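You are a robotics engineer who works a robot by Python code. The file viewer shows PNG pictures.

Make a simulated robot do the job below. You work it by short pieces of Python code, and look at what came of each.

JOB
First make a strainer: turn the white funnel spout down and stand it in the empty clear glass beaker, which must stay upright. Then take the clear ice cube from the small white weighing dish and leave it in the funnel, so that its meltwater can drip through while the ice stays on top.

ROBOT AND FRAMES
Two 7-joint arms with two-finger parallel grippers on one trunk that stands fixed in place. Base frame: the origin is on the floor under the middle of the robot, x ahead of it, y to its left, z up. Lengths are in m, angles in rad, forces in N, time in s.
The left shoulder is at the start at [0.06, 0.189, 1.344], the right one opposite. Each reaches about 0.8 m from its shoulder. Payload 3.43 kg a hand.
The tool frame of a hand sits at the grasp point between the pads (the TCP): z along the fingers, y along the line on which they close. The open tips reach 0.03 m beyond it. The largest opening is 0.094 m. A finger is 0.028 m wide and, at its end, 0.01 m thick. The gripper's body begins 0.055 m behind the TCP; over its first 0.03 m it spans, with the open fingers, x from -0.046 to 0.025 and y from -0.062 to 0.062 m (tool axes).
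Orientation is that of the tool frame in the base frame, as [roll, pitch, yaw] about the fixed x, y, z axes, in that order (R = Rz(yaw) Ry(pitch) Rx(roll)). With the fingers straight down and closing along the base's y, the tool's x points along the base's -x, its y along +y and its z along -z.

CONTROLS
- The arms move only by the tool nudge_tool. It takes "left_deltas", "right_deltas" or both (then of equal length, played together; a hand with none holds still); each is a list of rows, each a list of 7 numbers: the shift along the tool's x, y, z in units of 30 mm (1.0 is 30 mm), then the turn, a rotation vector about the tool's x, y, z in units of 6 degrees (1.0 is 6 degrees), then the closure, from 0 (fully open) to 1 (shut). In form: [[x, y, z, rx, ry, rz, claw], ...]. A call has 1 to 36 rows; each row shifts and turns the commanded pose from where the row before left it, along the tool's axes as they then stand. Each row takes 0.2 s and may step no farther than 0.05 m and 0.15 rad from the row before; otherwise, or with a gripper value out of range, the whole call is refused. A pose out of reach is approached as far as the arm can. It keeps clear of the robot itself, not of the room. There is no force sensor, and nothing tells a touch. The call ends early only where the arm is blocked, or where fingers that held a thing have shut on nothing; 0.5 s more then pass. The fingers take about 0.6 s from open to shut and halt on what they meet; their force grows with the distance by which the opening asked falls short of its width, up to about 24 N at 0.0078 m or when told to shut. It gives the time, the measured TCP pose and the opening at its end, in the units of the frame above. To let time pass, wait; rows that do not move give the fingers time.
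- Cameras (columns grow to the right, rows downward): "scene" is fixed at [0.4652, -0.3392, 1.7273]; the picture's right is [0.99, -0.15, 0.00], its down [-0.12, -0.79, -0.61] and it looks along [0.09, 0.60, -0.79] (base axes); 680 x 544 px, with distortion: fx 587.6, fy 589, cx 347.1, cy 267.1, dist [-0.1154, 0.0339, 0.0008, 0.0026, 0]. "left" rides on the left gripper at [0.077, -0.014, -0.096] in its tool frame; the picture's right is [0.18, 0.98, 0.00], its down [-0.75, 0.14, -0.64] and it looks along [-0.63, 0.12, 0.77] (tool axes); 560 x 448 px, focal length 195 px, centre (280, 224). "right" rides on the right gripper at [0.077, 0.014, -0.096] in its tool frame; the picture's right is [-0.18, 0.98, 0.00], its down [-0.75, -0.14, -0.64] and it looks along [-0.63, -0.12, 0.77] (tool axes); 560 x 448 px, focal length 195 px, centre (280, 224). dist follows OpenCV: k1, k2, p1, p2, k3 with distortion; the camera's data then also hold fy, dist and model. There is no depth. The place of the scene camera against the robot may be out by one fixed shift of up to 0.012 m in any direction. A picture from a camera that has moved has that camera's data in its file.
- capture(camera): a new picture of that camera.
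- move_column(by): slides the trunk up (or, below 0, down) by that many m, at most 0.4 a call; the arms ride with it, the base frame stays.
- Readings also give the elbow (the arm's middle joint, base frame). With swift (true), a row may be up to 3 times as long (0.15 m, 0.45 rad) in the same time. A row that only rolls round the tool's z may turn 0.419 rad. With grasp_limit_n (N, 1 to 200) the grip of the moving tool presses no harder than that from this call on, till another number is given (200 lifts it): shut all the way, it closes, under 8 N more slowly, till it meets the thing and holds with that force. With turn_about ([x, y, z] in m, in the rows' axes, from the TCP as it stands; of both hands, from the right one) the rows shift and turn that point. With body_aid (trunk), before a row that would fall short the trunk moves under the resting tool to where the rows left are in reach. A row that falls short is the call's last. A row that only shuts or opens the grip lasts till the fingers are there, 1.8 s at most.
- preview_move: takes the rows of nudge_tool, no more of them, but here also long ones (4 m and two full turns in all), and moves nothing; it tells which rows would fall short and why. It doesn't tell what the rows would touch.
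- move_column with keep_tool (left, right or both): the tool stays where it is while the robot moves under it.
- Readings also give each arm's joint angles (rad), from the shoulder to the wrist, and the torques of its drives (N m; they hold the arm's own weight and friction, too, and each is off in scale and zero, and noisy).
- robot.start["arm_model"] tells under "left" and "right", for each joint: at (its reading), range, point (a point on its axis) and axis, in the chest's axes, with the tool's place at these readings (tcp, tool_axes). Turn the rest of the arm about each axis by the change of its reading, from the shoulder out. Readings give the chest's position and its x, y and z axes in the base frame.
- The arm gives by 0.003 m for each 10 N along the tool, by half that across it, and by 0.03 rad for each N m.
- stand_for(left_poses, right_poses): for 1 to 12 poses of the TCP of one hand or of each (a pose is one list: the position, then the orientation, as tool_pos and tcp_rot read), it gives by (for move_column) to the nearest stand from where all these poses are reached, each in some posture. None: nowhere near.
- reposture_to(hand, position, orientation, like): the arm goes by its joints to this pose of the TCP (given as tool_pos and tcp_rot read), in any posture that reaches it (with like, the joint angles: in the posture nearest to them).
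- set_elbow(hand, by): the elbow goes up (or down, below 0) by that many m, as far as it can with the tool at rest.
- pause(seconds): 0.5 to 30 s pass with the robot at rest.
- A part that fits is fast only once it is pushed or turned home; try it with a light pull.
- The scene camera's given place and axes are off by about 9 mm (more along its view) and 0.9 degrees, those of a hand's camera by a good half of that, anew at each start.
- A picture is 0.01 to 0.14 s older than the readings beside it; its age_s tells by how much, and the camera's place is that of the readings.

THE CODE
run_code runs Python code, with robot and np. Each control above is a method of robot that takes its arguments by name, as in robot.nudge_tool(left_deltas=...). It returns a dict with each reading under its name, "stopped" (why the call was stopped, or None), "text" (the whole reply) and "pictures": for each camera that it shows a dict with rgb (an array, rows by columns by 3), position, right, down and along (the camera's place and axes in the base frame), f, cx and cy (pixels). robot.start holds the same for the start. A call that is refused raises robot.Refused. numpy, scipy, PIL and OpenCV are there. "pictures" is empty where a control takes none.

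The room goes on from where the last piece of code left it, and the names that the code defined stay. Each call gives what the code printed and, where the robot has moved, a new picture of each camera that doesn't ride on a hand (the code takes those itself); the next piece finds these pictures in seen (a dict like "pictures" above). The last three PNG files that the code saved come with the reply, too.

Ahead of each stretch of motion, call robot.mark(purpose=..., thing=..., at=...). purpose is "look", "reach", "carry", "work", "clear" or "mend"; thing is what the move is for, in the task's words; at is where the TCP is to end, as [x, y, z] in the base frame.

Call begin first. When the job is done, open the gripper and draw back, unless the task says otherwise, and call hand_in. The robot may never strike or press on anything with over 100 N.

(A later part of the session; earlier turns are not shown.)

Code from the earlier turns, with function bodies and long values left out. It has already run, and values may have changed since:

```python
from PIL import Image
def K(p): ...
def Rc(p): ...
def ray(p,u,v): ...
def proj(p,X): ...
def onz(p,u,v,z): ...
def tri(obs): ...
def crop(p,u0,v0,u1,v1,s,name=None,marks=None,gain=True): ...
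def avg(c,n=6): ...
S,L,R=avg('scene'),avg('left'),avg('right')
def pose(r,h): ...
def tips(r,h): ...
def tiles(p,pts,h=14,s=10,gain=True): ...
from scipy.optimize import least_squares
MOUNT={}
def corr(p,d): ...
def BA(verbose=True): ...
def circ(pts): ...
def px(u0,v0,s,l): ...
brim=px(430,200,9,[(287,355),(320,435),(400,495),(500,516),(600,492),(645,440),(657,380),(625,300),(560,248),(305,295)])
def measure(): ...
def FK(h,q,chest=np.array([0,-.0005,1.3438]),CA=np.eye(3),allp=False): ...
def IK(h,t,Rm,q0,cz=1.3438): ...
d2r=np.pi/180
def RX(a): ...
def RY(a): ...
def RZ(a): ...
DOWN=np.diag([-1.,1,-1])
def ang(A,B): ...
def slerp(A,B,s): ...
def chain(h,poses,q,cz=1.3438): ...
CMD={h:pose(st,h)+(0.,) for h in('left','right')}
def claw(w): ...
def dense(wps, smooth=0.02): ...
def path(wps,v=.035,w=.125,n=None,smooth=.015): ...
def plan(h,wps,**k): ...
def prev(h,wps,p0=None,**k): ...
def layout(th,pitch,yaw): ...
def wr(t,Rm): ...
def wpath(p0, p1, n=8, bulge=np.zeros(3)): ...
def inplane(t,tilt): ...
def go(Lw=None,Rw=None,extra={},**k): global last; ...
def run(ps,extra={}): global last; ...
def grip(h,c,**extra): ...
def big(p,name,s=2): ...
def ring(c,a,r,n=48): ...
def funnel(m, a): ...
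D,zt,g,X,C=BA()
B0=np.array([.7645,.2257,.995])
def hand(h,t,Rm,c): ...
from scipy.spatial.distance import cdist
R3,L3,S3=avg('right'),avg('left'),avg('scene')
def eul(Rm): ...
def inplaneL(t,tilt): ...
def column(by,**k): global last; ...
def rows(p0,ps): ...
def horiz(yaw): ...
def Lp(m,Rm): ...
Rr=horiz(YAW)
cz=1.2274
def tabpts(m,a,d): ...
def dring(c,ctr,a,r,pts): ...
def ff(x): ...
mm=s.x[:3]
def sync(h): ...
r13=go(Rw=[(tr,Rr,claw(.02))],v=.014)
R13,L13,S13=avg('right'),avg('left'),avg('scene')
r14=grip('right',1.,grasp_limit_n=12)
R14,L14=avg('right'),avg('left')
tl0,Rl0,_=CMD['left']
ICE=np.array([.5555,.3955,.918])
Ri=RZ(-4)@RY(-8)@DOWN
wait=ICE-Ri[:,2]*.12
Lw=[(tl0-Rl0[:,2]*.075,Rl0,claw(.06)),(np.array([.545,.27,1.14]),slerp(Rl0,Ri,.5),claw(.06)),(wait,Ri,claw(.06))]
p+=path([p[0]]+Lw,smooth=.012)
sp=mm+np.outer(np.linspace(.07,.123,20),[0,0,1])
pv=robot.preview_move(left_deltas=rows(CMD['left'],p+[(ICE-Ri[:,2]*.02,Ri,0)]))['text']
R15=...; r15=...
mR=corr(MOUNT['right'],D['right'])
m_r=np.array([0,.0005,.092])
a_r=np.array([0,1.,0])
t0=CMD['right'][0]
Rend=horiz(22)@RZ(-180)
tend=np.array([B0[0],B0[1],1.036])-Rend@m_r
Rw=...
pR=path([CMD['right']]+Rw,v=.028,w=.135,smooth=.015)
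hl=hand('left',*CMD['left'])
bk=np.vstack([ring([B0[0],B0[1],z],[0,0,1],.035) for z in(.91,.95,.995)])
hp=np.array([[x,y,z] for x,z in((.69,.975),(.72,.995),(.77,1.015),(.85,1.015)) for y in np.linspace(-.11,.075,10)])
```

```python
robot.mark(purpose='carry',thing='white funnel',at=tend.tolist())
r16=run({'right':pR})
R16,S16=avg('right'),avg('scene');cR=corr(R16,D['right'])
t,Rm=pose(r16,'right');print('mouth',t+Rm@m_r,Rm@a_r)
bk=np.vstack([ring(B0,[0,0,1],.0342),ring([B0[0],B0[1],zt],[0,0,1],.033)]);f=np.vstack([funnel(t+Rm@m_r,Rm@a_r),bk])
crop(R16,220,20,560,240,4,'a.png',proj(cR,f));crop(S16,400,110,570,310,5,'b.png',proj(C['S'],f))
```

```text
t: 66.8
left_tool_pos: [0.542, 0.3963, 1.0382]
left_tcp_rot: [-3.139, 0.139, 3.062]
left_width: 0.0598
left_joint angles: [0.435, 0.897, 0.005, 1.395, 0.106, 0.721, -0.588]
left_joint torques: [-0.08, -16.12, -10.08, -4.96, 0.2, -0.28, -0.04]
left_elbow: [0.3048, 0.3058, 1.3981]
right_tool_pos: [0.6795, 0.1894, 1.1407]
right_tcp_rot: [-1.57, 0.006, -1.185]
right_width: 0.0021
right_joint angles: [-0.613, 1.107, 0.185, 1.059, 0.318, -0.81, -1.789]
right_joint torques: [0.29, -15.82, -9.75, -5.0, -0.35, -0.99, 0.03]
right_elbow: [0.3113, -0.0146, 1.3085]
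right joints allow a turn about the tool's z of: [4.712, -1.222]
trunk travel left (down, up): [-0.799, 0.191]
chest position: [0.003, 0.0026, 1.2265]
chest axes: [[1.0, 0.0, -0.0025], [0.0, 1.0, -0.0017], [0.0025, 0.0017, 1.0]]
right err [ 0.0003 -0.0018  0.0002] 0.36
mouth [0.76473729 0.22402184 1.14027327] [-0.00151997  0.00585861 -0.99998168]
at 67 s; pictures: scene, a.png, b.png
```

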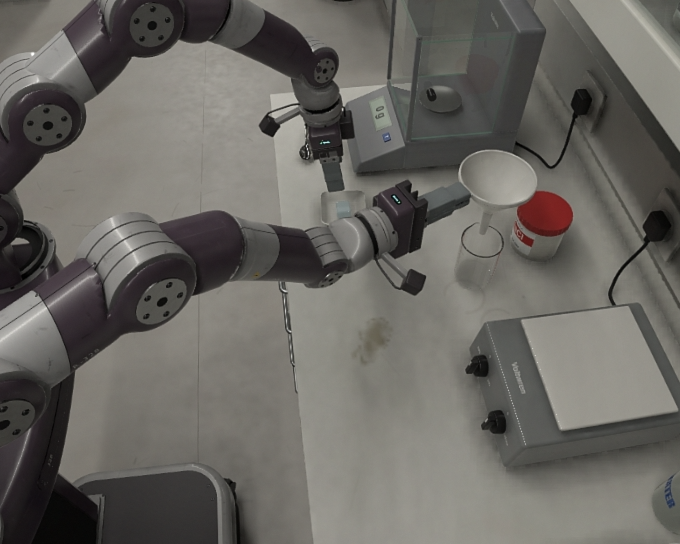

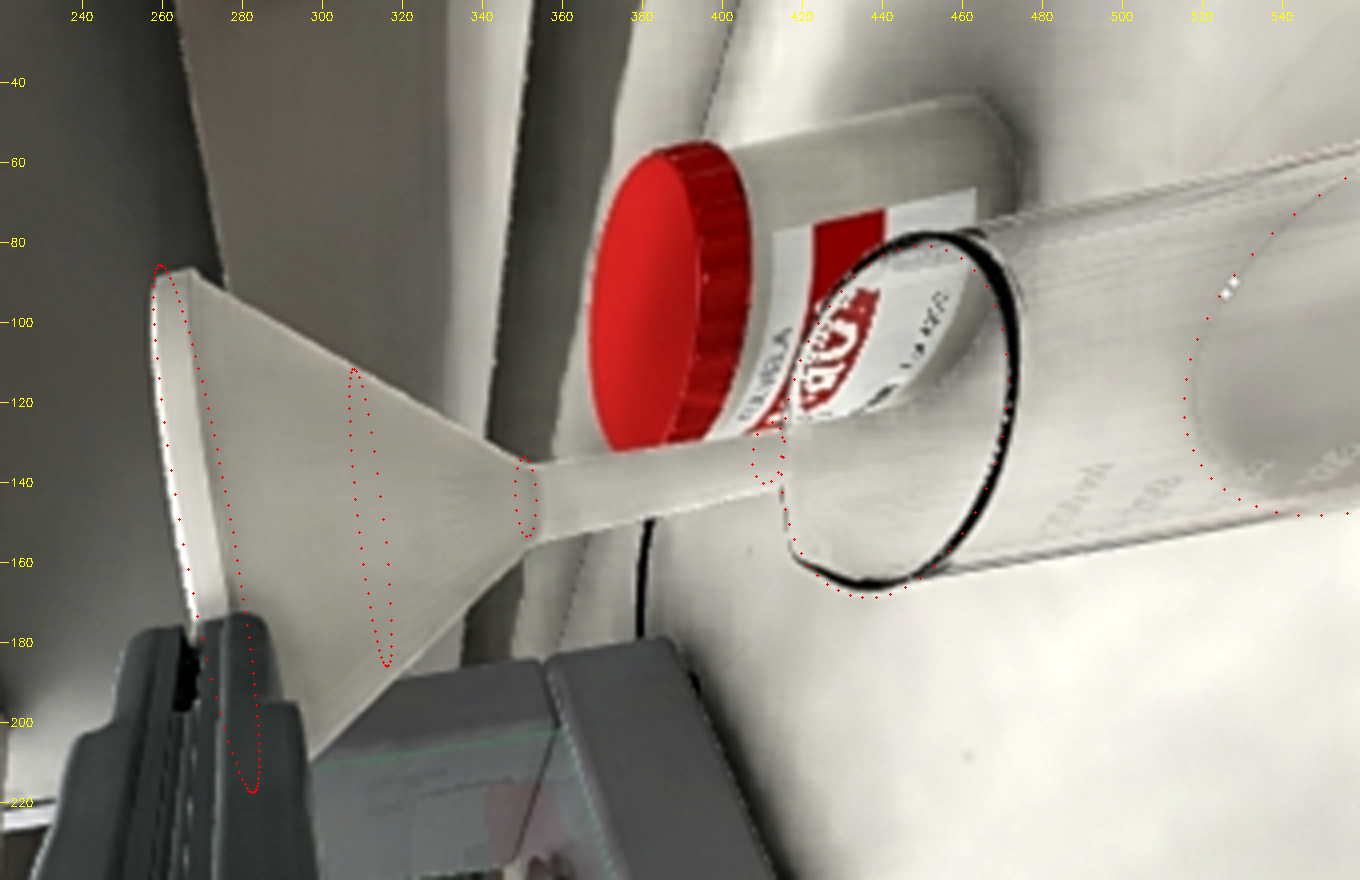

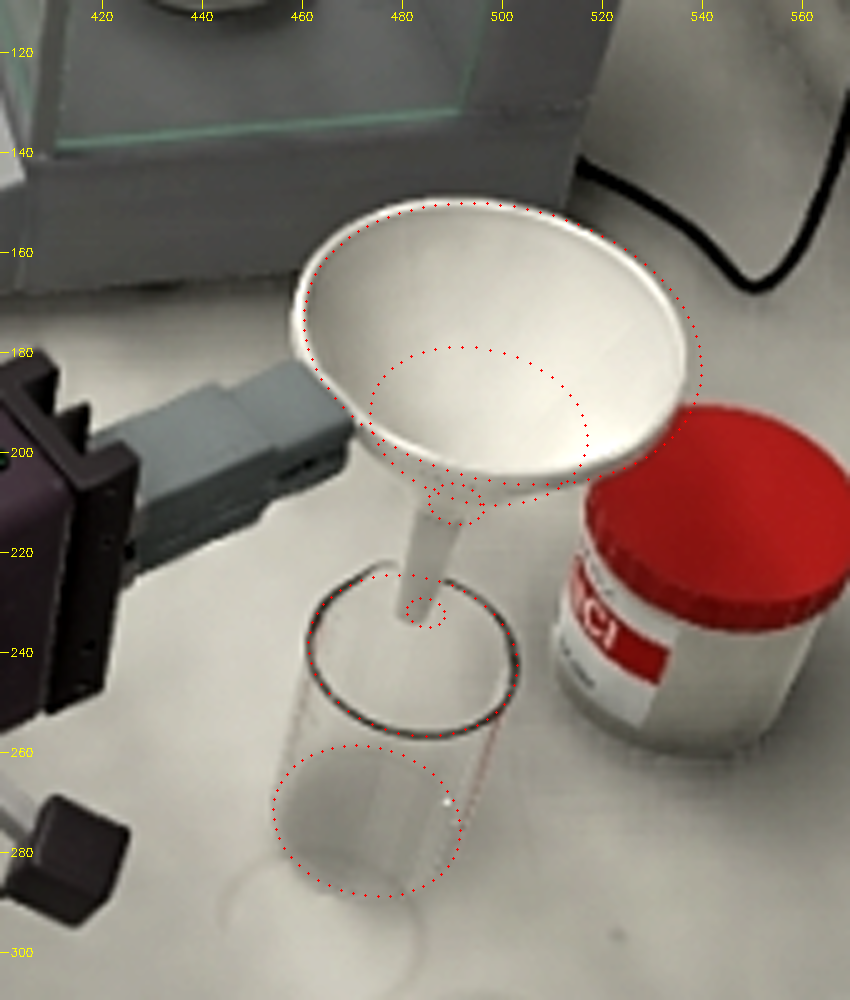

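```python
bR=px(220,20,4,[(930,236),(985,262),(1011,330),(1009,420),(990,490),(950,550),(868,585),(815,570),(783,500),(835,290),(880,250)])
fS=px(400,110,5,[(290,318),(310,255),(380,210),(470,198),(580,222),(660,285),(688,355),(650,440),(530,480),(420,456)])
cS=C['S'];a16=Rm@a_r
sb=least_squares(lambda x:np.r_[dring(cS,x[:3],[0,0,1],x[3],brim),dring(cR,x[:3],[0,0,1],x[3],bR)],np.r_[B0+[.002,-.001,0],.034],x_scale=.01,diff_step=1e-4);print(sb.x,sb.fun.round(1))
m16=t+Rm@m_r
sf=least_squares(lambda m:np.r_[dring(cS,m,a16,.0578,fS),proj(cR,m+a16*.1222)[0]-[411.3,133.9],proj(cR,m+a16*.0703)[0]-[351,144.6],dring(cR,m+a16*.003,a16,.0578,px(220,20,4,[(175,270)]))],m16-[.003,0,0],x_scale=.01,diff_step=1e-4);print(sf.x,sf.fun.round(1))
print('offset',sb.x[:3]-sf.x)
```

```text
[0.76437235 0.22372385 0.99550132 0.03423238] [0.1 0.3 0.5 0.7 0.6 1.  0.7 0.4 0.9 0.2 0.2 0.7 0.2 0.1 0.7 0.2 1.9 0.7 0.8 0.4 0.1]
[0.76262494 0.22487774 1.14017811] [ 1.1  1.6  1.   0.7  0.9  0.1  1.2  1.5  0.9  1.3 -0.8  1.6 -0.9  2.   0.2]
offset [ 0.00174741 -0.0011539  -0.14467679]
at 67 s; pictures: none, as the robot has not moved
```

```python
sync('right');t0=CMD['right'][0];tend=t0+[.0025,-.0012,-.103]
robot.mark(purpose='carry',thing='white funnel',at=tend.tolist())
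r17=go(Rw=[(tend,Rend,1.)],v=.016)
R17,S17=avg('right'),avg('scene')
t,Rm=pose(r17,'right');print('mouth',t+Rm@m_r,Rm@a_r)
crop(R17,220,50,460,240,5,'a.png',proj(mR,funnel(m_r,a_r)));crop(S17,410,170,550,310,6,'b.png',proj(C['S'],bk))
```

```text
t: 68.9
left_tool_pos: [0.5421, 0.3963, 1.0382]
left_tcp_rot: [-3.139, 0.139, 3.062]
left_width: 0.0598
left_joint angles: [0.435, 0.897, 0.007, 1.395, 0.106, 0.721, -0.588]
left_joint torques: [0.0, -15.88, -10.14, -5.15, 0.23, -0.23, -0.04]
left_elbow: [0.3048, 0.3058, 1.3981]
right_tool_pos: [0.6826, 0.189, 1.0382]
right_tcp_rot: [-1.568, 0.006, -1.184]
right_width: 0.0021
right_joint angles: [-0.607, 1.415, 0.159, 0.826, 0.297, -0.857, -1.763]
right_joint torques: [0.03, -16.45, -9.38, -4.79, -0.1, -0.97, -0.05]
right_elbow: [0.3179, -0.01, 1.2155]
right joints allow a turn about the tool's z of: [4.712, -1.222]
trunk travel left (down, up): [-0.799, 0.191]
chest position: [0.0031, 0.0025, 1.2265]
chest axes: [[1.0, 0.0, -0.0026], [0.0, 1.0, -0.0017], [0.0026, 0.0017, 1.0]]
right err [0.0006 0.0008 0.0005] 0.41
mouth [0.76780366 0.22370629 1.03795727] [ 0.00032642  0.00661152 -0.99997809]
at 69 s; pictures: scene, a.png, b.png
```

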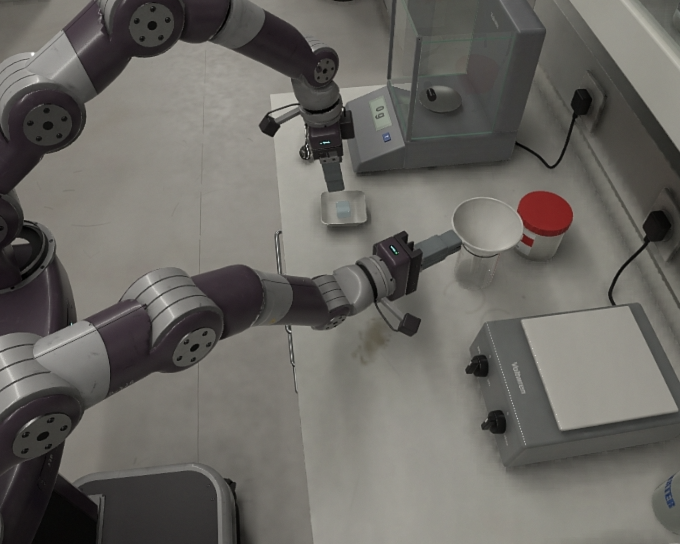

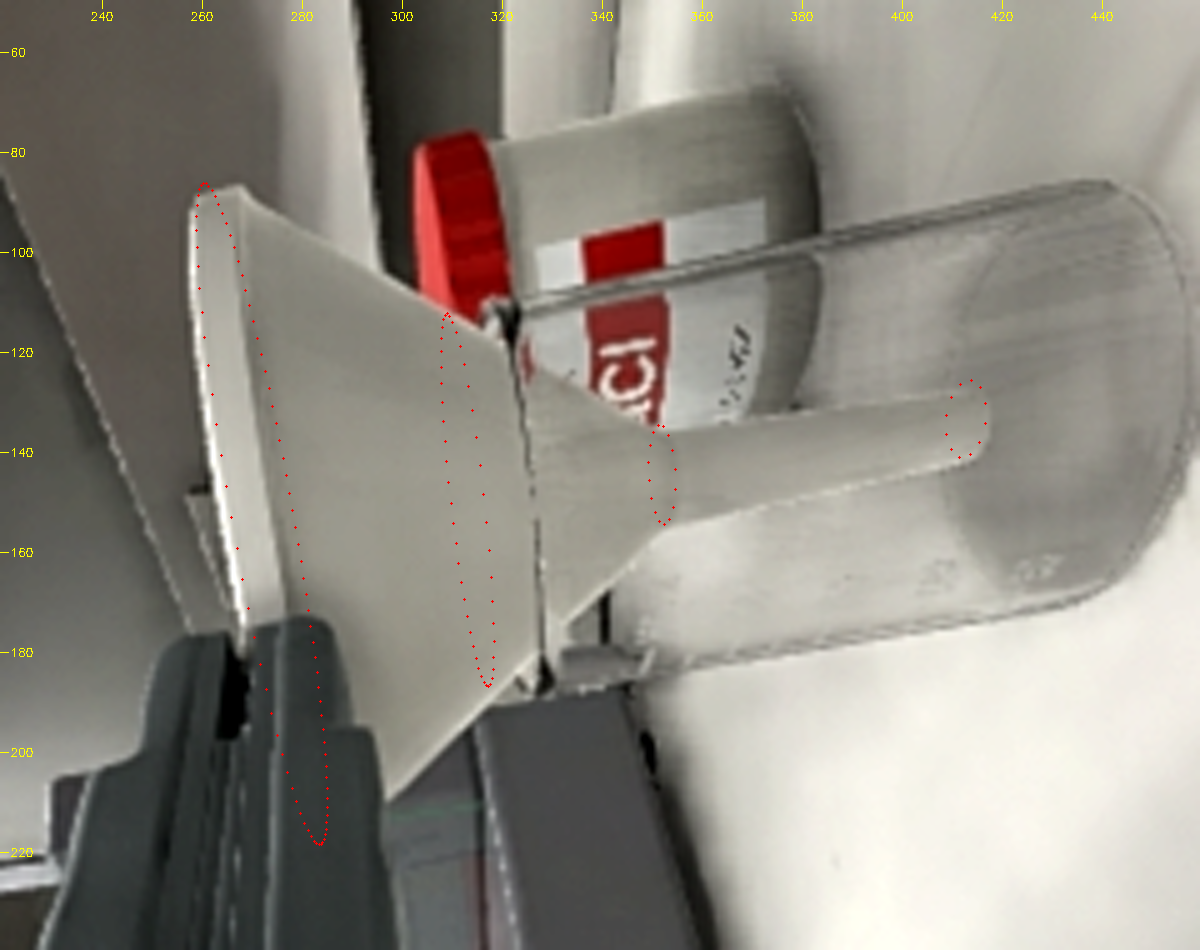

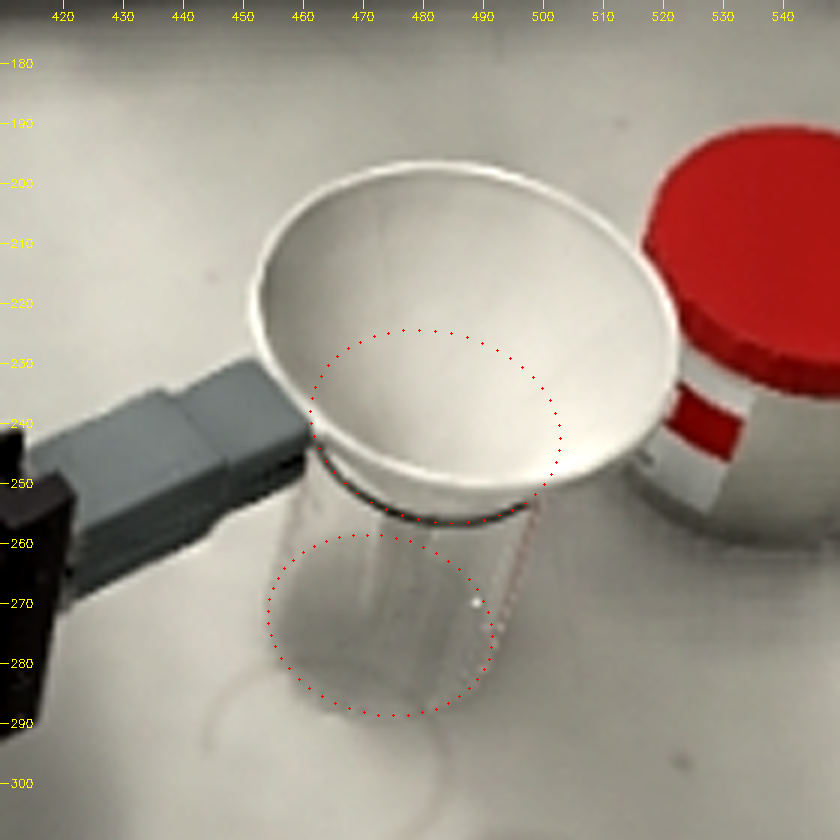

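```python
t0=CMD['right'][0];t1=t0+[0,0,-.0038]
robot.mark(purpose='carry',thing='white funnel',at=t1.tolist())
run({'right':[(t0+[0,0,-.0023],Rend,1.),(t1,Rend,1.)]})
back=np.array([.52,.02,1.07])
p=[(t1,Rend,claw(.035))];p+=path([p[0],(t1-Rend[:,2]*.06,Rend,claw(.035)),(back,Rend,claw(.035))],v=.03)
pv=robot.preview_move(right_deltas=rows(CMD['right'],p))['text'];print(pv)
if pv.startswith('every'):
    robot.mark(purpose='clear',thing='white funnel',at=back.tolist())
    r18=run({'right':p})
    R18,S18,L18=avg('right'),avg('scene'),avg('left')
    crop(R18,230,110,400,230,7,'a.png');crop(S18,410,170,550,310,6,'b.png',proj(C['S'],bk));crop(L18,230,90,340,195,9,'c.png')
```

```text
t: 69.8
left_tool_pos: [0.5418, 0.3963, 1.0383]
left_tcp_rot: [-3.139, 0.139, 3.062]
left_width: 0.0598
left_joint angles: [0.435, 0.897, 0.007, 1.395, 0.106, 0.721, -0.588]
left_joint torques: [-0.09, -15.53, -10.11, -5.27, 0.2, -0.22, -0.03]
left_elbow: [0.3048, 0.3058, 1.3981]
right_tool_pos: [0.6819, 0.1894, 1.0363]
right_tcp_rot: [-1.565, 0.005, -1.185]
right_width: 0.0021
right_joint angles: [-0.607, 1.429, 0.157, 0.815, 0.295, -0.86, -1.763]
right_joint torques: [0.16, -14.47, -8.9, -4.5, -0.1, -0.63, -0.03]
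right_elbow: [0.3186, -0.0089, 1.2129]
right joints allow a turn about the tool's z of: [4.712, -1.222]
trunk travel left (down, up): [-0.799, 0.191]
chest position: [0.0027, 0.0025, 1.2265]
chest axes: [[1.0, 0.0, -0.0023], [0.0, 1.0, -0.0016], [0.0023, 0.0016, 1.0]]
right err [-0.0001  0.0012  0.0024] 0.45
every row is in reach
t: 73.0
left_tool_pos: [0.542, 0.3963, 1.0382]
left_tcp_rot: [-3.139, 0.139, 3.062]
left_width: 0.0598
left_joint angles: [0.436, 0.892, 0.021, 1.381, 0.106, 0.724, -0.59]
left_joint torques: [0.02, -16.12, -10.13, -4.95, 0.19, -0.29, -0.03]
left_elbow: [0.3032, 0.301, 1.4003]
right_tool_pos: [0.5188, 0.02, 1.0694]
right_tcp_rot: [-1.567, 0.005, -1.185]
right_width: 0.0349
right_joint angles: [-0.456, 0.749, 0.62, 1.806, 0.07, -1.607, -1.564]
right_joint torques: [-0.13, -10.8, -6.71, -1.45, 0.11, -1.03, 0.0]
right_elbow: [0.3032, -0.0714, 1.3401]
right joints allow a turn about the tool's z of: [4.538, -1.396]
trunk travel left (down, up): [-0.799, 0.191]
chest position: [0.0022, 0.0012, 1.2261]
chest axes: [[1.0, 0.0, -0.0021], [0.0, 1.0, -0.0012], [0.0021, 0.0012, 1.0]]
right err [-0.0012 -0.     -0.0006] 0.37
at 73 s; pictures: scene, a.png, b.png, c.png
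```

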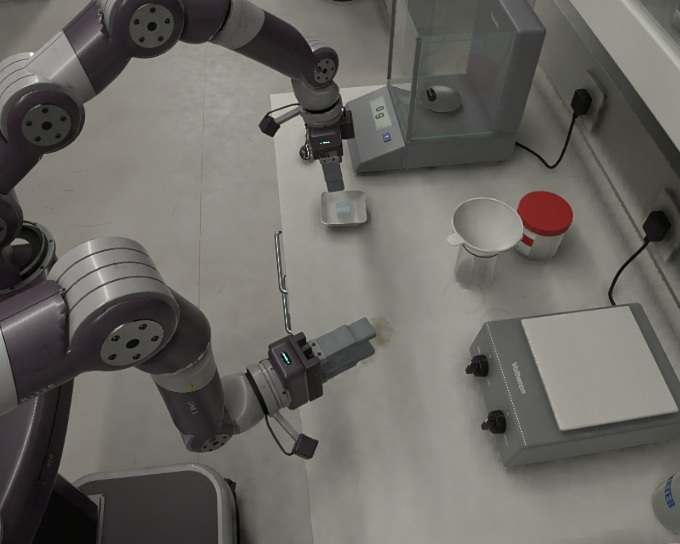

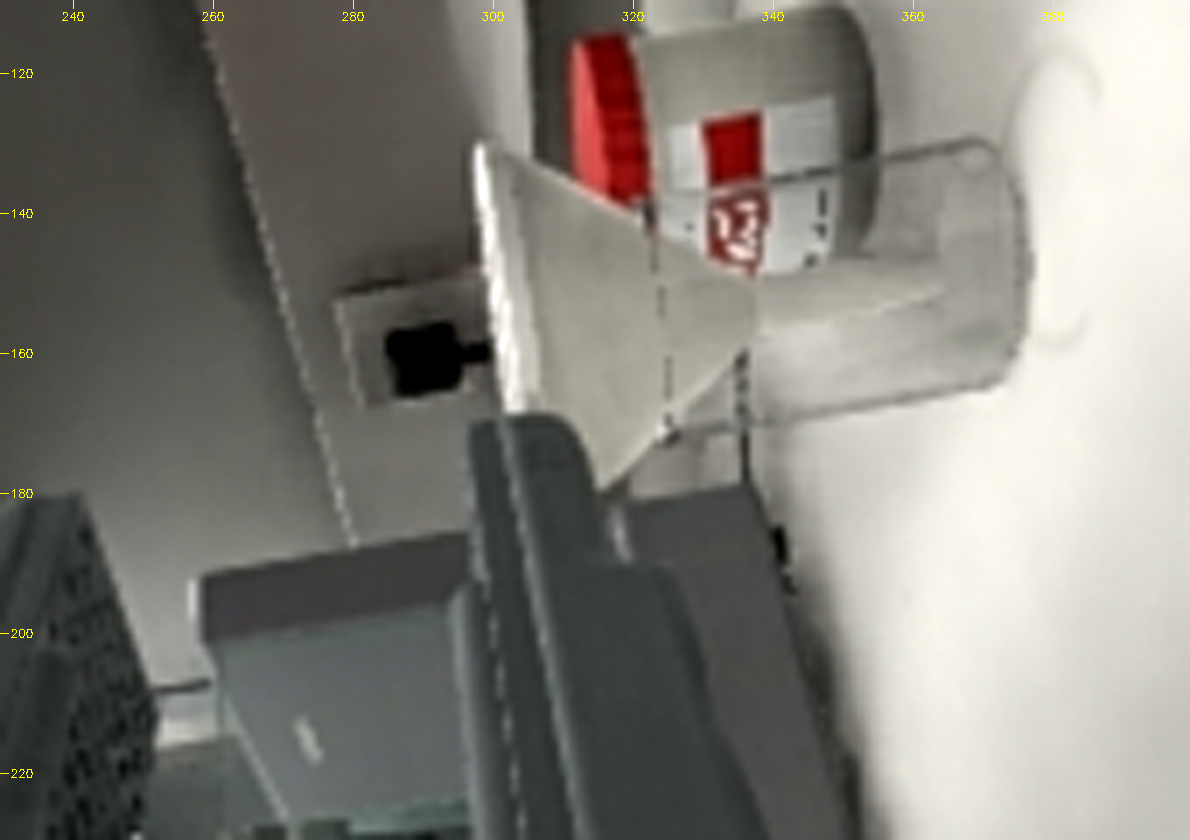

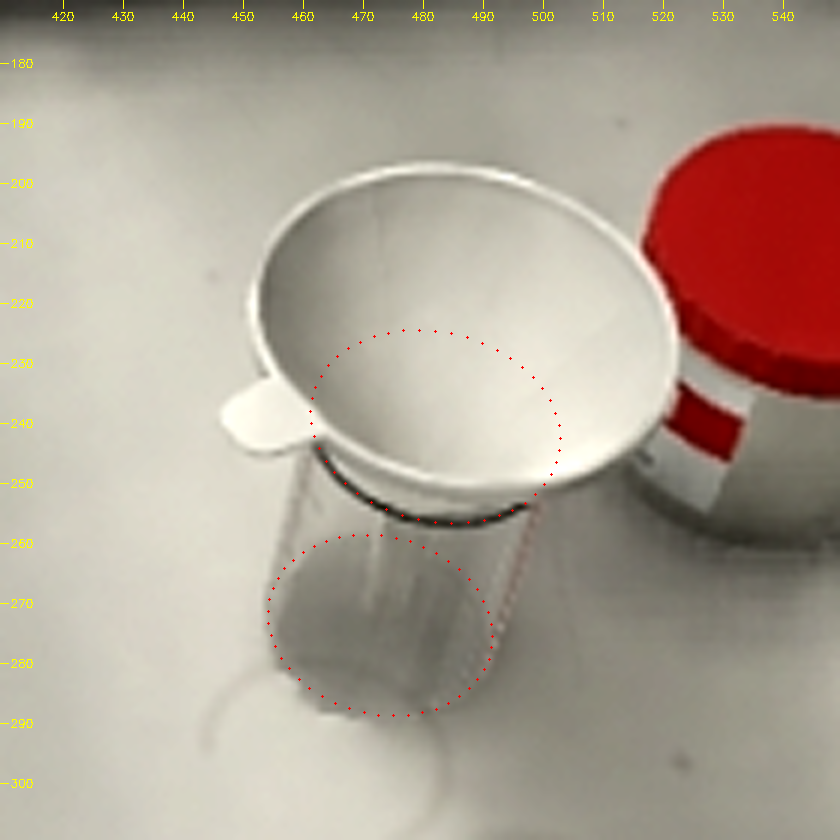

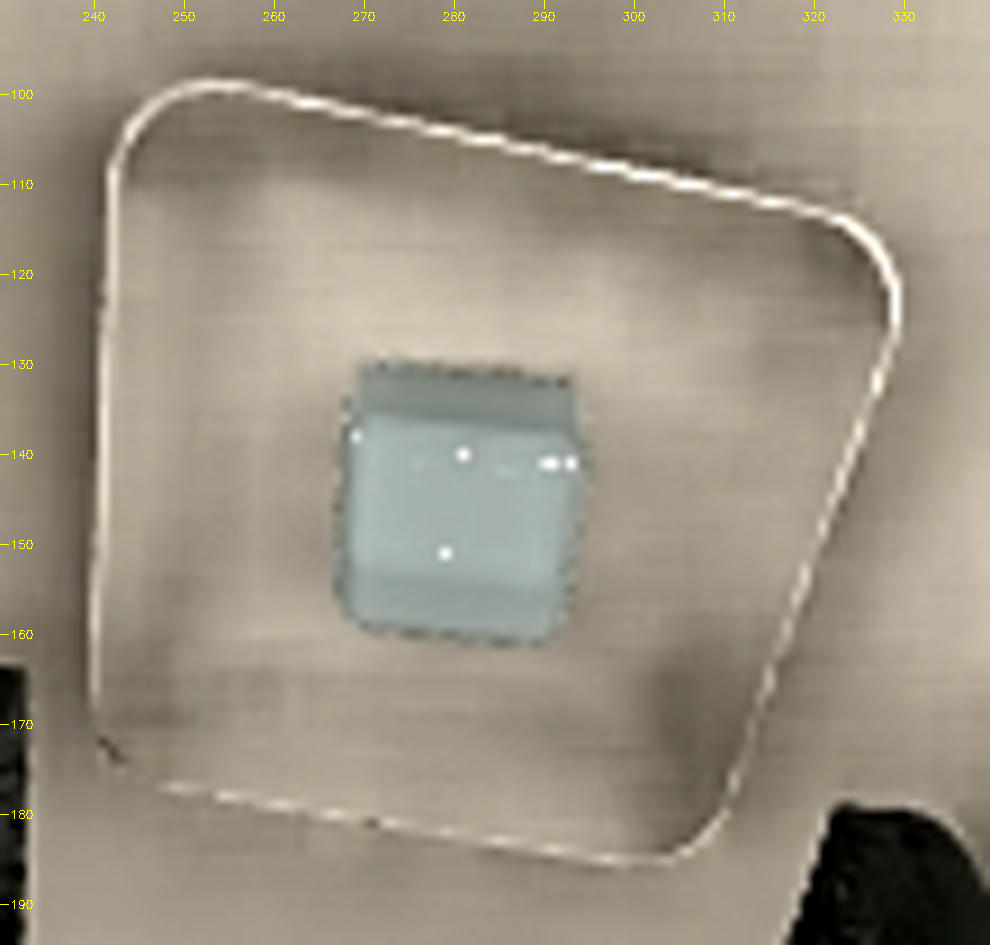

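```python
cL=corr(L18,D['left'])
print('ice',tri([(cL,281,145.7),(C['S'],342.8,209),(C['R'],518.8,141.3)]))
top=px(230,90,9,[(345,412),(585,432),(565,648),(335,626)]);bot=px(230,90,9,[(358,362),(577,377)])
for z in (.925,.929):
    q=np.array([onz(cL,u,v,z) for u,v in top]);print(z,q.mean(0).round(4),[(np.linalg.norm(d).round(4),(np.arctan2(d[1],d[0])/d2r).round(1)) for d in np.roll(q,-1,0)-q],q[:2].round(4))
print('bottom edge',[onz(cL,u,v,.905).round(4) for u,v in bot])
dish=px(230,90,9,[(270,95),(820,212),(885,360),(735,780),(620,862),(170,787),(93,700),(112,200)])
q=np.array([onz(cL,u,v,.927) for u,v in dish]);dc=q.mean(0);print(dc,((q-dc)@RZ(-4)).round(4))
print('floor S',[(onz(C['S'],u,v,.9045)-dc).round(4) for u,v in[(326.5,201),(358,200.5)]],'floor L',[(onz(cL,u,v,.9045)-dc).round(4) for u,v in[(262,110),(285,114)]])
def box(c,sx,sy,h,yaw): return np.array([np.array(c)+RZ(yaw)@[x*sx/2,y*sy/2,z] for x in(-1,1) for y in(-1,1) for z in(0,h)])
q2=np.vstack([box([.5565,.396,.904],.0255,.0255,.022,0),q])
Image.fromarray(np.hstack([crop(S,310,180,375,235,10,marks=proj(C['S'],q2)),crop(R,490,112,560,167,10,marks=proj(C['R'],q2))])).save('a.png');crop(L18,230,90,340,195,8,'b.png',proj(cL,q2))
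crop(L14,420,100,540,200,8,'c.png',proj(corr(L14,D['left']),q2))
```

```text
ice (array([0.55695715, 0.3990939 , 0.91661021]), [0.0011, 0.0013, 0.0002])
0.925 [0.5576 0.3989 0.925 ] [(np.float64(0.0267), np.float64(91.4)), (np.float64(0.0265), np.float64(3.5)), (np.float64(0.0282), np.float64(-89.7)), (np.float64(0.0259), np.float64(-179.7))] [[0.5448 0.3852 0.925 ]
 [0.5441 0.4119 0.925 ]]
0.929 [0.5555 0.3988 0.929 ] [(np.float64(0.0262), np.float64(91.4)), (np.float64(0.026), np.float64(3.5)), (np.float64(0.0276), np.float64(-89.7)), (np.float64(0.0254), np.float64(-179.7))] [[0.543  0.3853 0.929 ]
 [0.5424 0.4115 0.929 ]]
bottom edge [array([0.5475, 0.3856, 0.905 ]), array([0.5465, 0.4119, 0.905 ])]
[0.55673768 0.39935892 0.927     ] [[-0.0408 -0.0258  0.    ]
 [-0.0401  0.0296  0.    ]
 [-0.0274  0.041   0.    ]
 [ 0.0261  0.0403  0.    ]
 [ 0.0414  0.0288  0.    ]
 [ 0.0403 -0.0315  0.    ]
 [ 0.0292 -0.0417  0.    ]
 [-0.0288 -0.0407  0.    ]]
floor S [array([-0.0281,  0.0351, -0.0225]), array([ 0.0326,  0.0277, -0.0225])] floor L [array([-0.0275, -0.0221, -0.0225]), array([-0.0262,  0.0013, -0.0225])]
at 73 s; pictures: a.png, b.png, c.png
```

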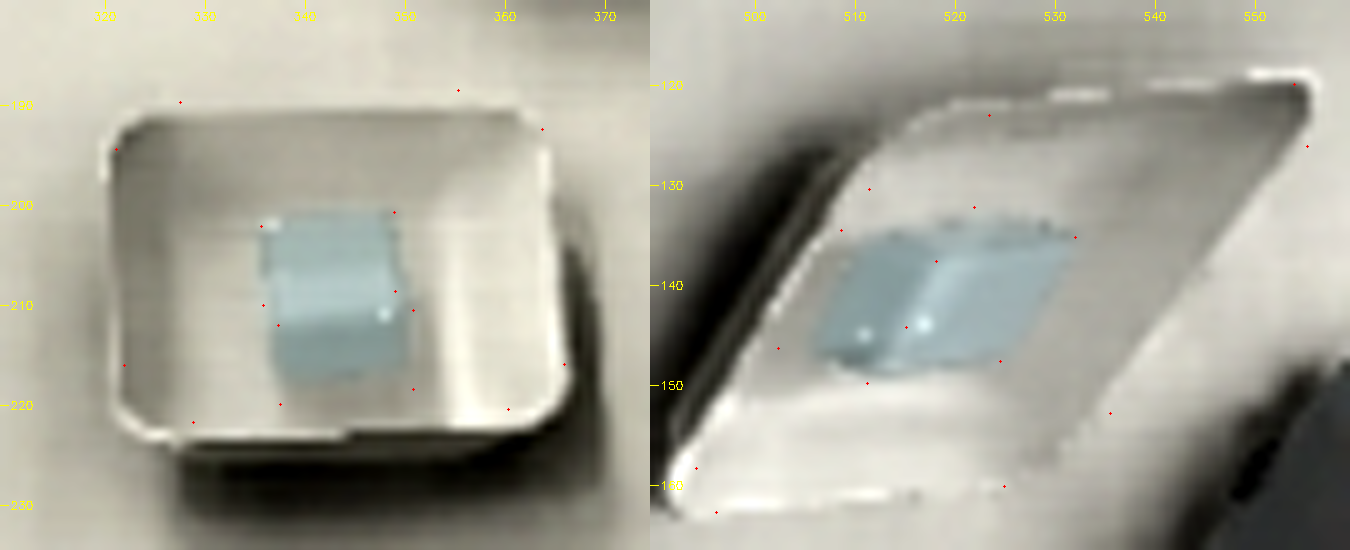

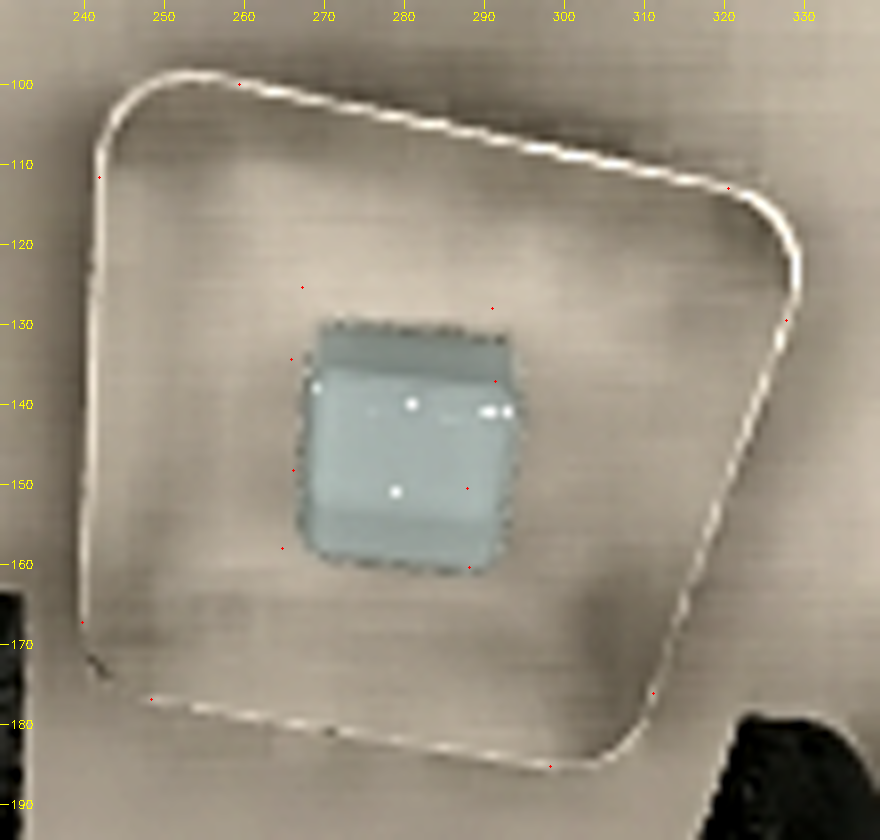

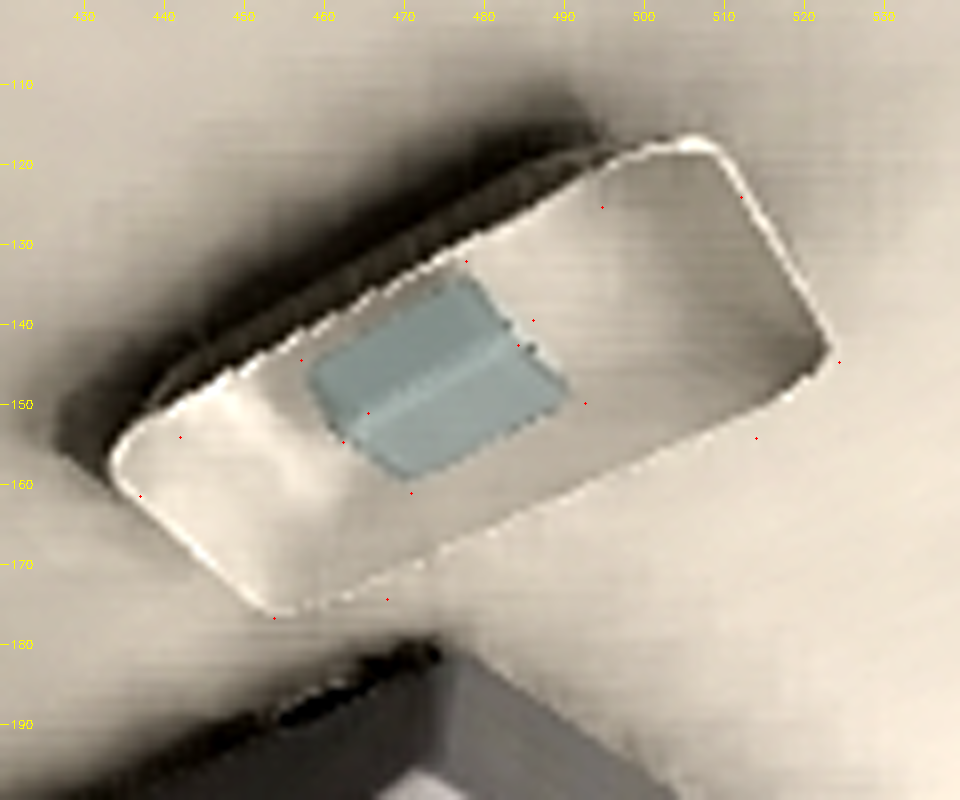

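```python
last=r18;CMD['left']=pose(r18,'left')+(CMD['left'][2],)
Ri=RZ(1)@RY(-8)@DOWN;ti=np.array([.5595,.3988,.9105])-Ri[:,2]*.03
p=path([CMD['left'],(ti+[-.002,0,.04],Ri,claw(.036)),(ti,Ri,claw(.036))],v=.022,smooth=.008)
p=[(a,b,claw(.036) if i>=2 else claw(.06-.008*(i+1))) for i,(a,b,c) in enumerate(p)]
MF=np.array([.766,.2245,1.037]);Rd=RZ(3)@RY(-35)@DOWN;td=MF+[.005,0,-.024]-Rd[:,2]*.03
carry=[(ti+[0,0,.07],Ri,1.),(np.array([.63,.32,1.10]),slerp(Ri,Rd,.6),1.),(td+[-.025,0,.075],Rd,1.),(td,Rd,1.)]
chain('left',[(ti,Ri)]+[w[:2] for w in carry],np.array(r18['left_joint angles']),cz)
pv=robot.preview_move(left_deltas=rows(CMD['left'],p+path([p[-1]]+carry)))['text'];print(pv)
if pv.startswith('every'):
    robot.mark(purpose='reach',thing='clear ice cube',at=ti.tolist())
    r19=run({'left':p})
    L19,S19=avg('left'),avg('scene');crop(L19,190,100,370,270,6,'a.png');crop(S19,305,165,385,245,11,'b.png')
```

```text
left [0.555 0.399 0.94 ] 6 [ 0.42  1.14  0.05  1.22  0.1   0.6  -0.48] 0.0 0.03
left [0.555 0.399 1.01 ] 0 [ 0.42  1.    0.02  1.29  0.08  0.71 -0.47] 0.0 0.02
left [0.63 0.32 1.1 ] 16 [ 0.26  0.85 -0.01  1.35  0.17  0.55 -0.35] 0.0 0.02
left [0.729 0.224 1.113] 11 [ 0.05  1.08 -0.09  1.03  0.    0.52 -0.  ] 0.0 0.05
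left [0.754 0.224 1.038] 0 [ 0.05  1.34 -0.12  0.78 -0.    0.53  0.  ] 0.0 0.03
every row is in reach
t: 74.9
left_tool_pos: [0.554, 0.3993, 0.9361]
left_tcp_rot: [3.14, 0.141, -3.12]
left_width: 0.0357
left_joint angles: [0.422, 1.117, 0.07, 1.236, 0.096, 0.586, -0.478]
left_joint torques: [0.15, -16.79, -10.2, -4.94, 0.2, -0.35, -0.07]
left_elbow: [0.336, 0.3129, 1.3253]
right_tool_pos: [0.5188, 0.02, 1.0695]
right_tcp_rot: [-1.567, 0.005, -1.185]
right_width: 0.0349
right_joint angles: [-0.456, 0.749, 0.62, 1.806, 0.07, -1.609, -1.564]
right_joint torques: [-0.02, -10.95, -6.84, -1.22, 0.03, -0.96, 0.0]
right_elbow: [0.3032, -0.0714, 1.3401]
left joints allow a turn about the tool's z of: [2.443, -3.491]
trunk travel left (down, up): [-0.799, 0.191]
chest position: [0.0023, 0.0011, 1.2261]
chest axes: [[1.0, 0.0, -0.0022], [0.0, 1.0, -0.0012], [0.0022, 0.0012, 1.0]]
left err [-0.0013  0.0006 -0.0041] 0.28
at 75 s; pictures: scene, a.png, b.png
```

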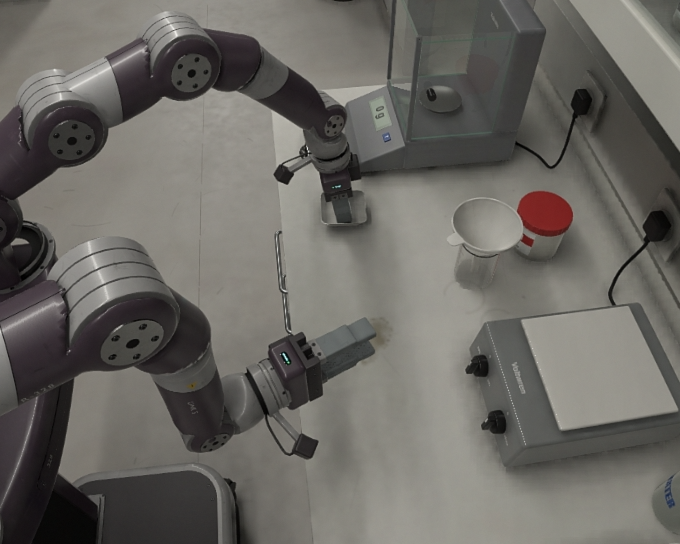

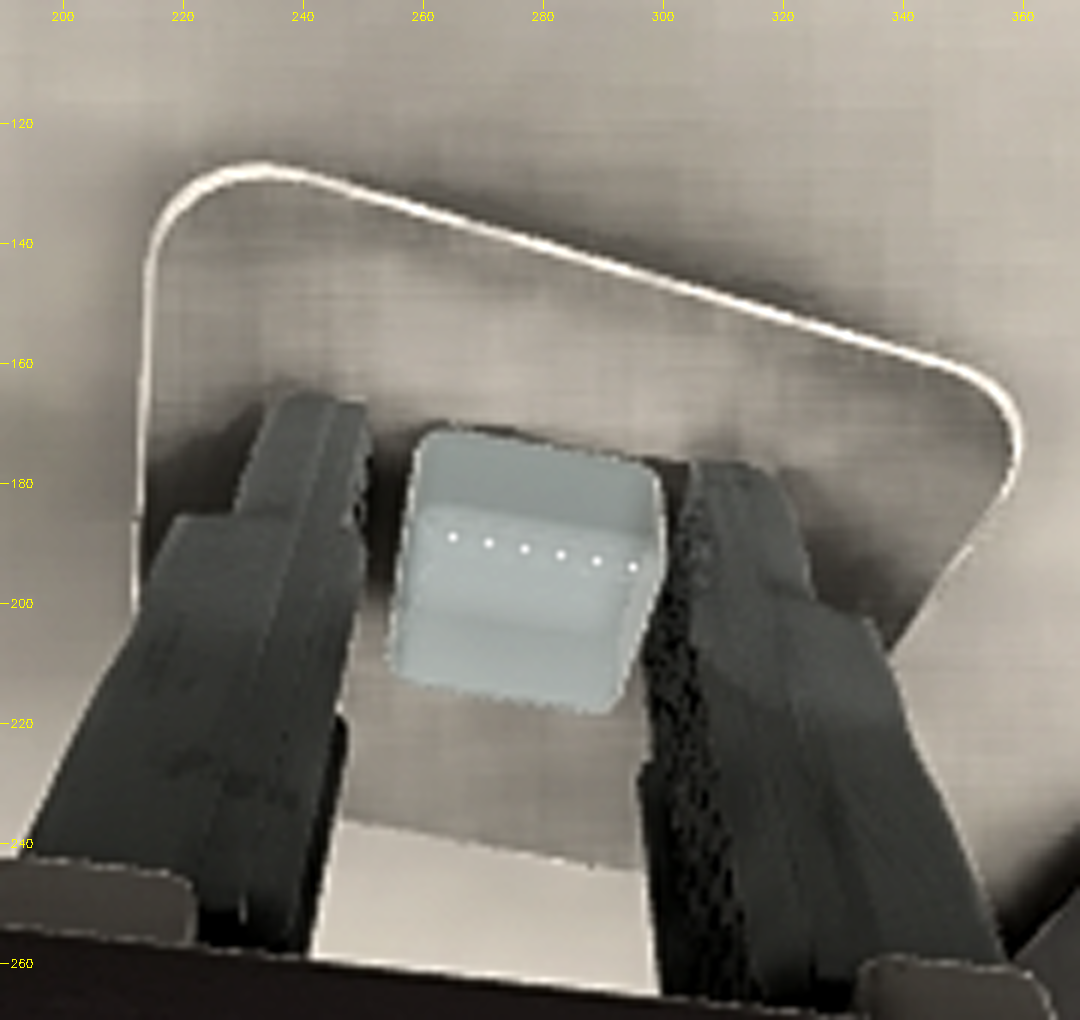

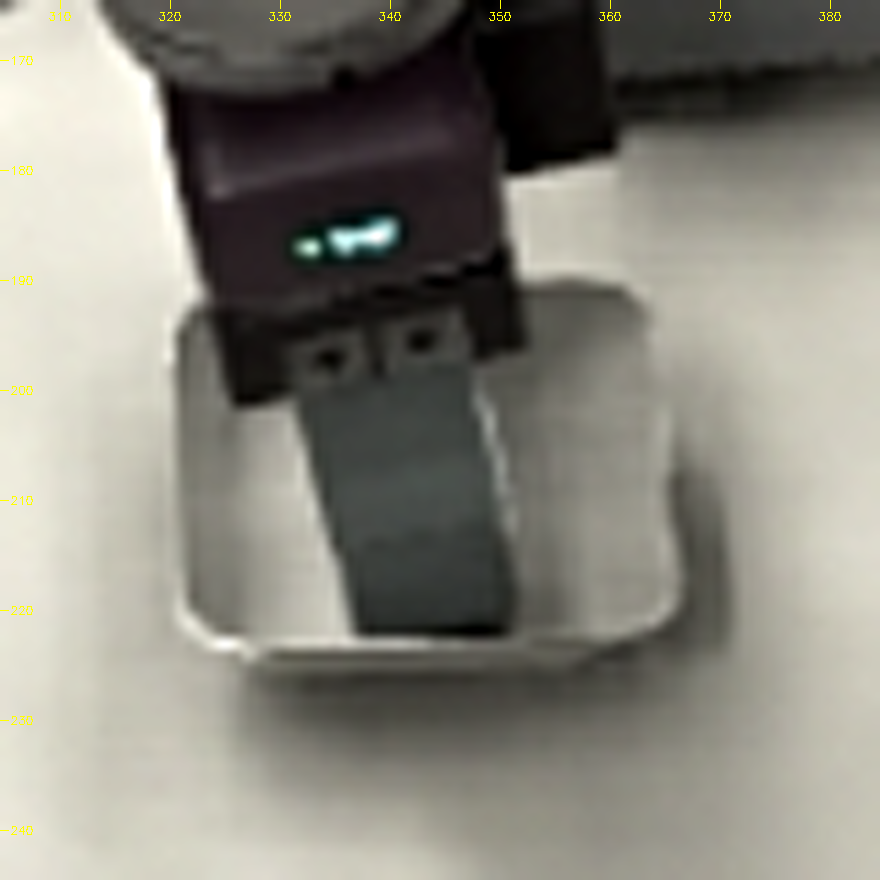

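```python
sync('left');t0=CMD['left'][0];ti=t0+[.001,0,.0035]
robot.mark(purpose='reach',thing='clear ice cube',at=ti.tolist())
r20=run({'left':[(ti,Ri,claw(.036)),(ti,Ri,1.)]},dict(grasp_limit_n=8))
L20=avg('left');crop(L20,190,100,370,270,6,'a.png')
sync('left')
# funnel rim as the scene camera sees it, and clearance of the fingers inside the cone
rim18=px(410,170,6,[(250,305),(275,230),(350,177),(440,161),(560,190),(650,260),(682,345),(645,440),(520,490),(400,472)])
print(circ([onz(C['S'],u,v,1.037) for u,v in rim18]))
def clear(t,Rm,c):
    q=hand('left',t,Rm,c)-MF;r=np.hypot(q[:,0],q[:,1]);s=np.linspace(0,.07,71);wall=np.c_[np.minimum(.055,.056-.69*s),-s]
    inside=(q[:,2]<0)&(r>.056+.69*q[:,2]);return round(cdist(np.c_[r,q[:,2]],wall).min(),4),int(inside.sum())
for dx in (.002,.005,.008):
    print(dx,[clear(MF+[dx,0,-dz]-Rd[:,2]*.03,Rd,claw(.035)) for dz in(.014,.018,.022)])
```

```text
t: 75.9
left_tool_pos: [0.556, 0.3997, 0.9423]
left_tcp_rot: [-3.141, 0.139, -3.12]
left_width: 0.0284
left_joint angles: [0.422, 1.117, 0.063, 1.229, 0.096, 0.606, -0.476]
left_joint torques: [-0.11, -16.67, -10.6, -4.91, 0.15, -0.2, 0.0]
left_elbow: [0.3366, 0.3112, 1.3247]
right_tool_pos: [0.5188, 0.0201, 1.0695]
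right_tcp_rot: [-1.567, 0.005, -1.185]
right_width: 0.0349
right_joint angles: [-0.456, 0.749, 0.62, 1.805, 0.07, -1.609, -1.564]
right_joint torques: [0.04, -11.14, -6.75, -1.2, 0.02, -0.96, 0.01]
right_elbow: [0.3032, -0.0714, 1.3401]
left joints allow a turn about the tool's z of: [2.443, -3.491]
trunk travel left (down, up): [-0.799, 0.191]
chest position: [0.0023, 0.0012, 1.226]
chest axes: [[1.0, 0.0, -0.0022], [0.0, 1.0, -0.0012], [0.0022, 0.0012, 1.0]]
left err [0.001  0.0004 0.0027] 0.24
(array([0.7656, 0.2268]), np.float64(0.0574), array([-0.0001, -0.0002, -0.0001,  0.0005,  0.    , -0.0001, -0.0005,  0.0003,  0.0003, -0.0002]))
0.002 [(np.float64(0.0082), 0), (np.float64(0.0059), 0), (np.float64(0.0036), 0)]
0.005 [(np.float64(0.0093), 0), (np.float64(0.007), 0), (np.float64(0.0047), 0)]
0.008 [(np.float64(0.0096), 0), (np.float64(0.0073), 0), (np.float64(0.0051), 0)]
at 76 s; pictures: scene, a.png
```

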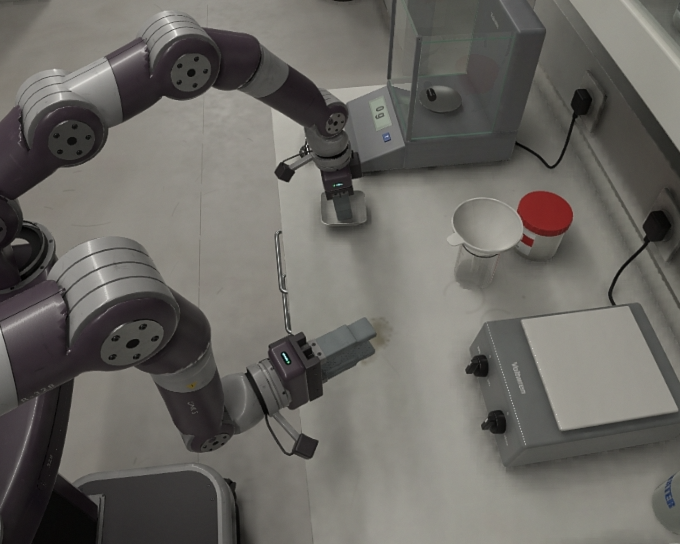

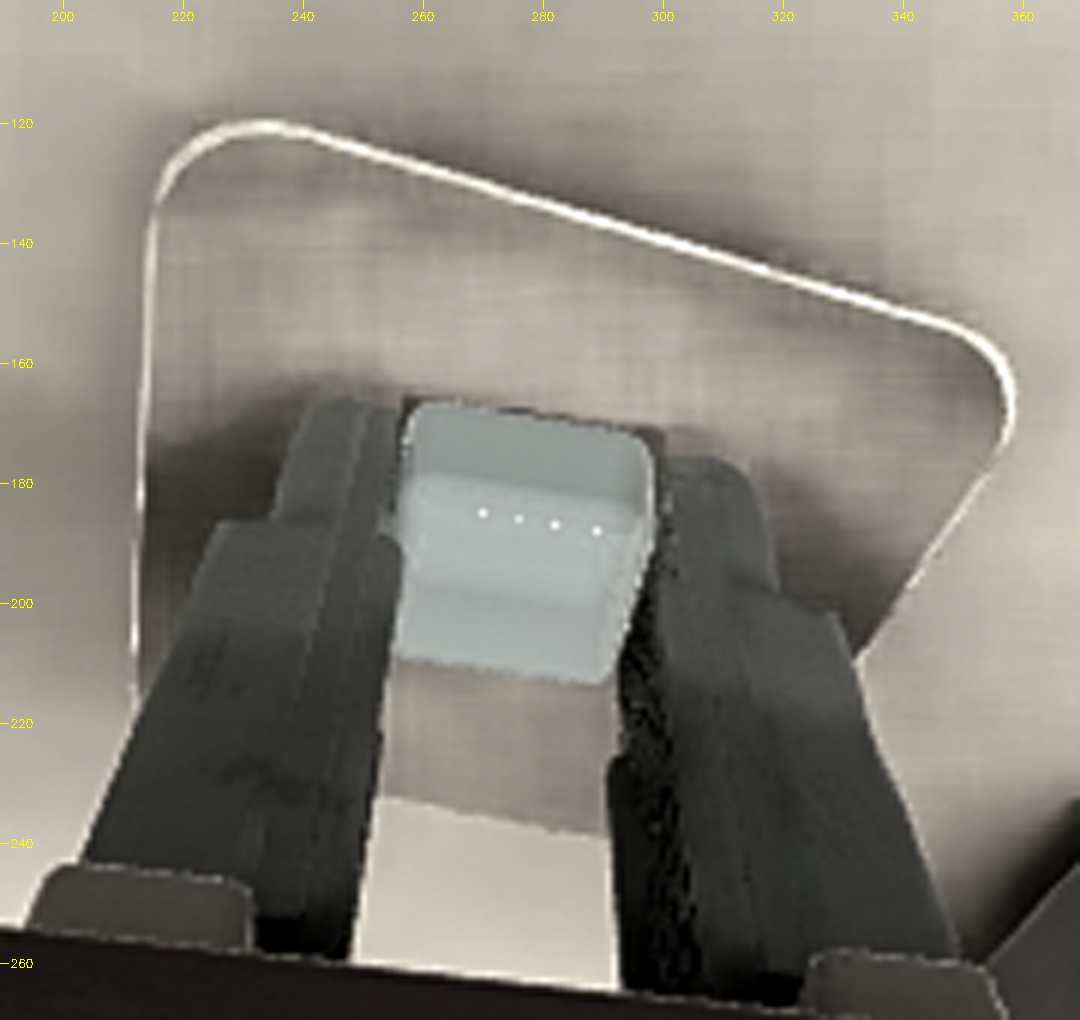

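```python
MF=np.array([.766,.226,1.037]);td=MF+[.005,0,-.02]-Rd[:,2]*.03
t0=CMD['left'][0];over=td+[-.008,0,.045]
Lw=[(t0+[0,0,.06],Ri,1.),(np.array([.635,.32,1.105]),slerp(Ri,Rd,.6),1.),(td+[-.035,.015,.075],Rd,1.),(over,Rd,1.)]
p=path([CMD['left']]+Lw,v=.028,smooth=.015)
print([clear(a,b,claw(.03)) for a,b,c in p]);hr=hand('right',*CMD['right']);print(min(cdist(hand('left',*q),hr).min() for q in p))
pv=robot.preview_move(left_deltas=rows(CMD['left'],p+[(td,Rd,1.)]))['text'];print(pv)
if pv.startswith('every') and min(clear(a,b,claw(.03))[0] for a,b,c in p)>.02:
    robot.mark(purpose='carry',thing='clear ice cube',at=td.tolist())
    r21=run({'left':p})
    L21,S21,R21=avg('left'),avg('scene'),avg('right');f=funnel(MF,[0,0,-1])
    crop(L21,170,60,390,260,5,'a.png',proj(corr(L21,D['left']),f));crop(S21,410,150,550,300,6,'b.png');crop(R21,230,110,400,230,6,'c.png')
```

```text
[(np.float64(0.1513), 176), (np.float64(0.1495), 165), (np.float64(0.1481), 112), (np.float64(0.1407), 80), (np.float64(0.1338), 52), (np.float64(0.1274), 24), (np.float64(0.108), 0), (np.float64(0.0924), 0), (np.float64(0.0789), 0), (np.float64(0.0642), 0), (np.float64(0.0535), 0), (np.float64(0.0449), 0), (np.float64(0.0438), 0), (np.float64(0.0343), 0), (np.float64(0.0301), 0), (np.float64(0.0303), 0)]
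0.14214269285303585
every row is in reach
t: 79.7
left_tool_pos: [0.746, 0.2241, 1.0884]
left_tcp_rot: [3.137, 0.613, -3.088]
left_width: 0.0284
left_joint angles: [0.049, 1.173, -0.079, 0.876, -0.01, 0.557, 0.012]
left_joint torques: [0.05, -19.38, -11.66, -5.94, 0.18, -0.91, -0.06]
left_elbow: [0.3658, 0.2048, 1.3289]
right_tool_pos: [0.5188, 0.0197, 1.0695]
right_tcp_rot: [-1.567, 0.005, -1.185]
right_width: 0.0349
right_joint angles: [-0.456, 0.747, 0.62, 1.806, 0.072, -1.609, -1.564]
right_joint torques: [0.09, -10.85, -6.8, -1.25, 0.01, -0.98, 0.02]
right_elbow: [0.3032, -0.0714, 1.3401]
left joints allow a turn about the tool's z of: [2.967, -2.967]
trunk travel left (down, up): [-0.799, 0.191]
chest position: [0.002, 0.0014, 1.2258]
chest axes: [[1.0, 0.0, -0.0025], [0.0, 1.0, -0.0006], [0.0025, 0.0006, 1.0]]
left err [ 0.0002 -0.001   0.0018] 0.33
at 80 s; pictures: scene, a.png, b.png, c.png
```

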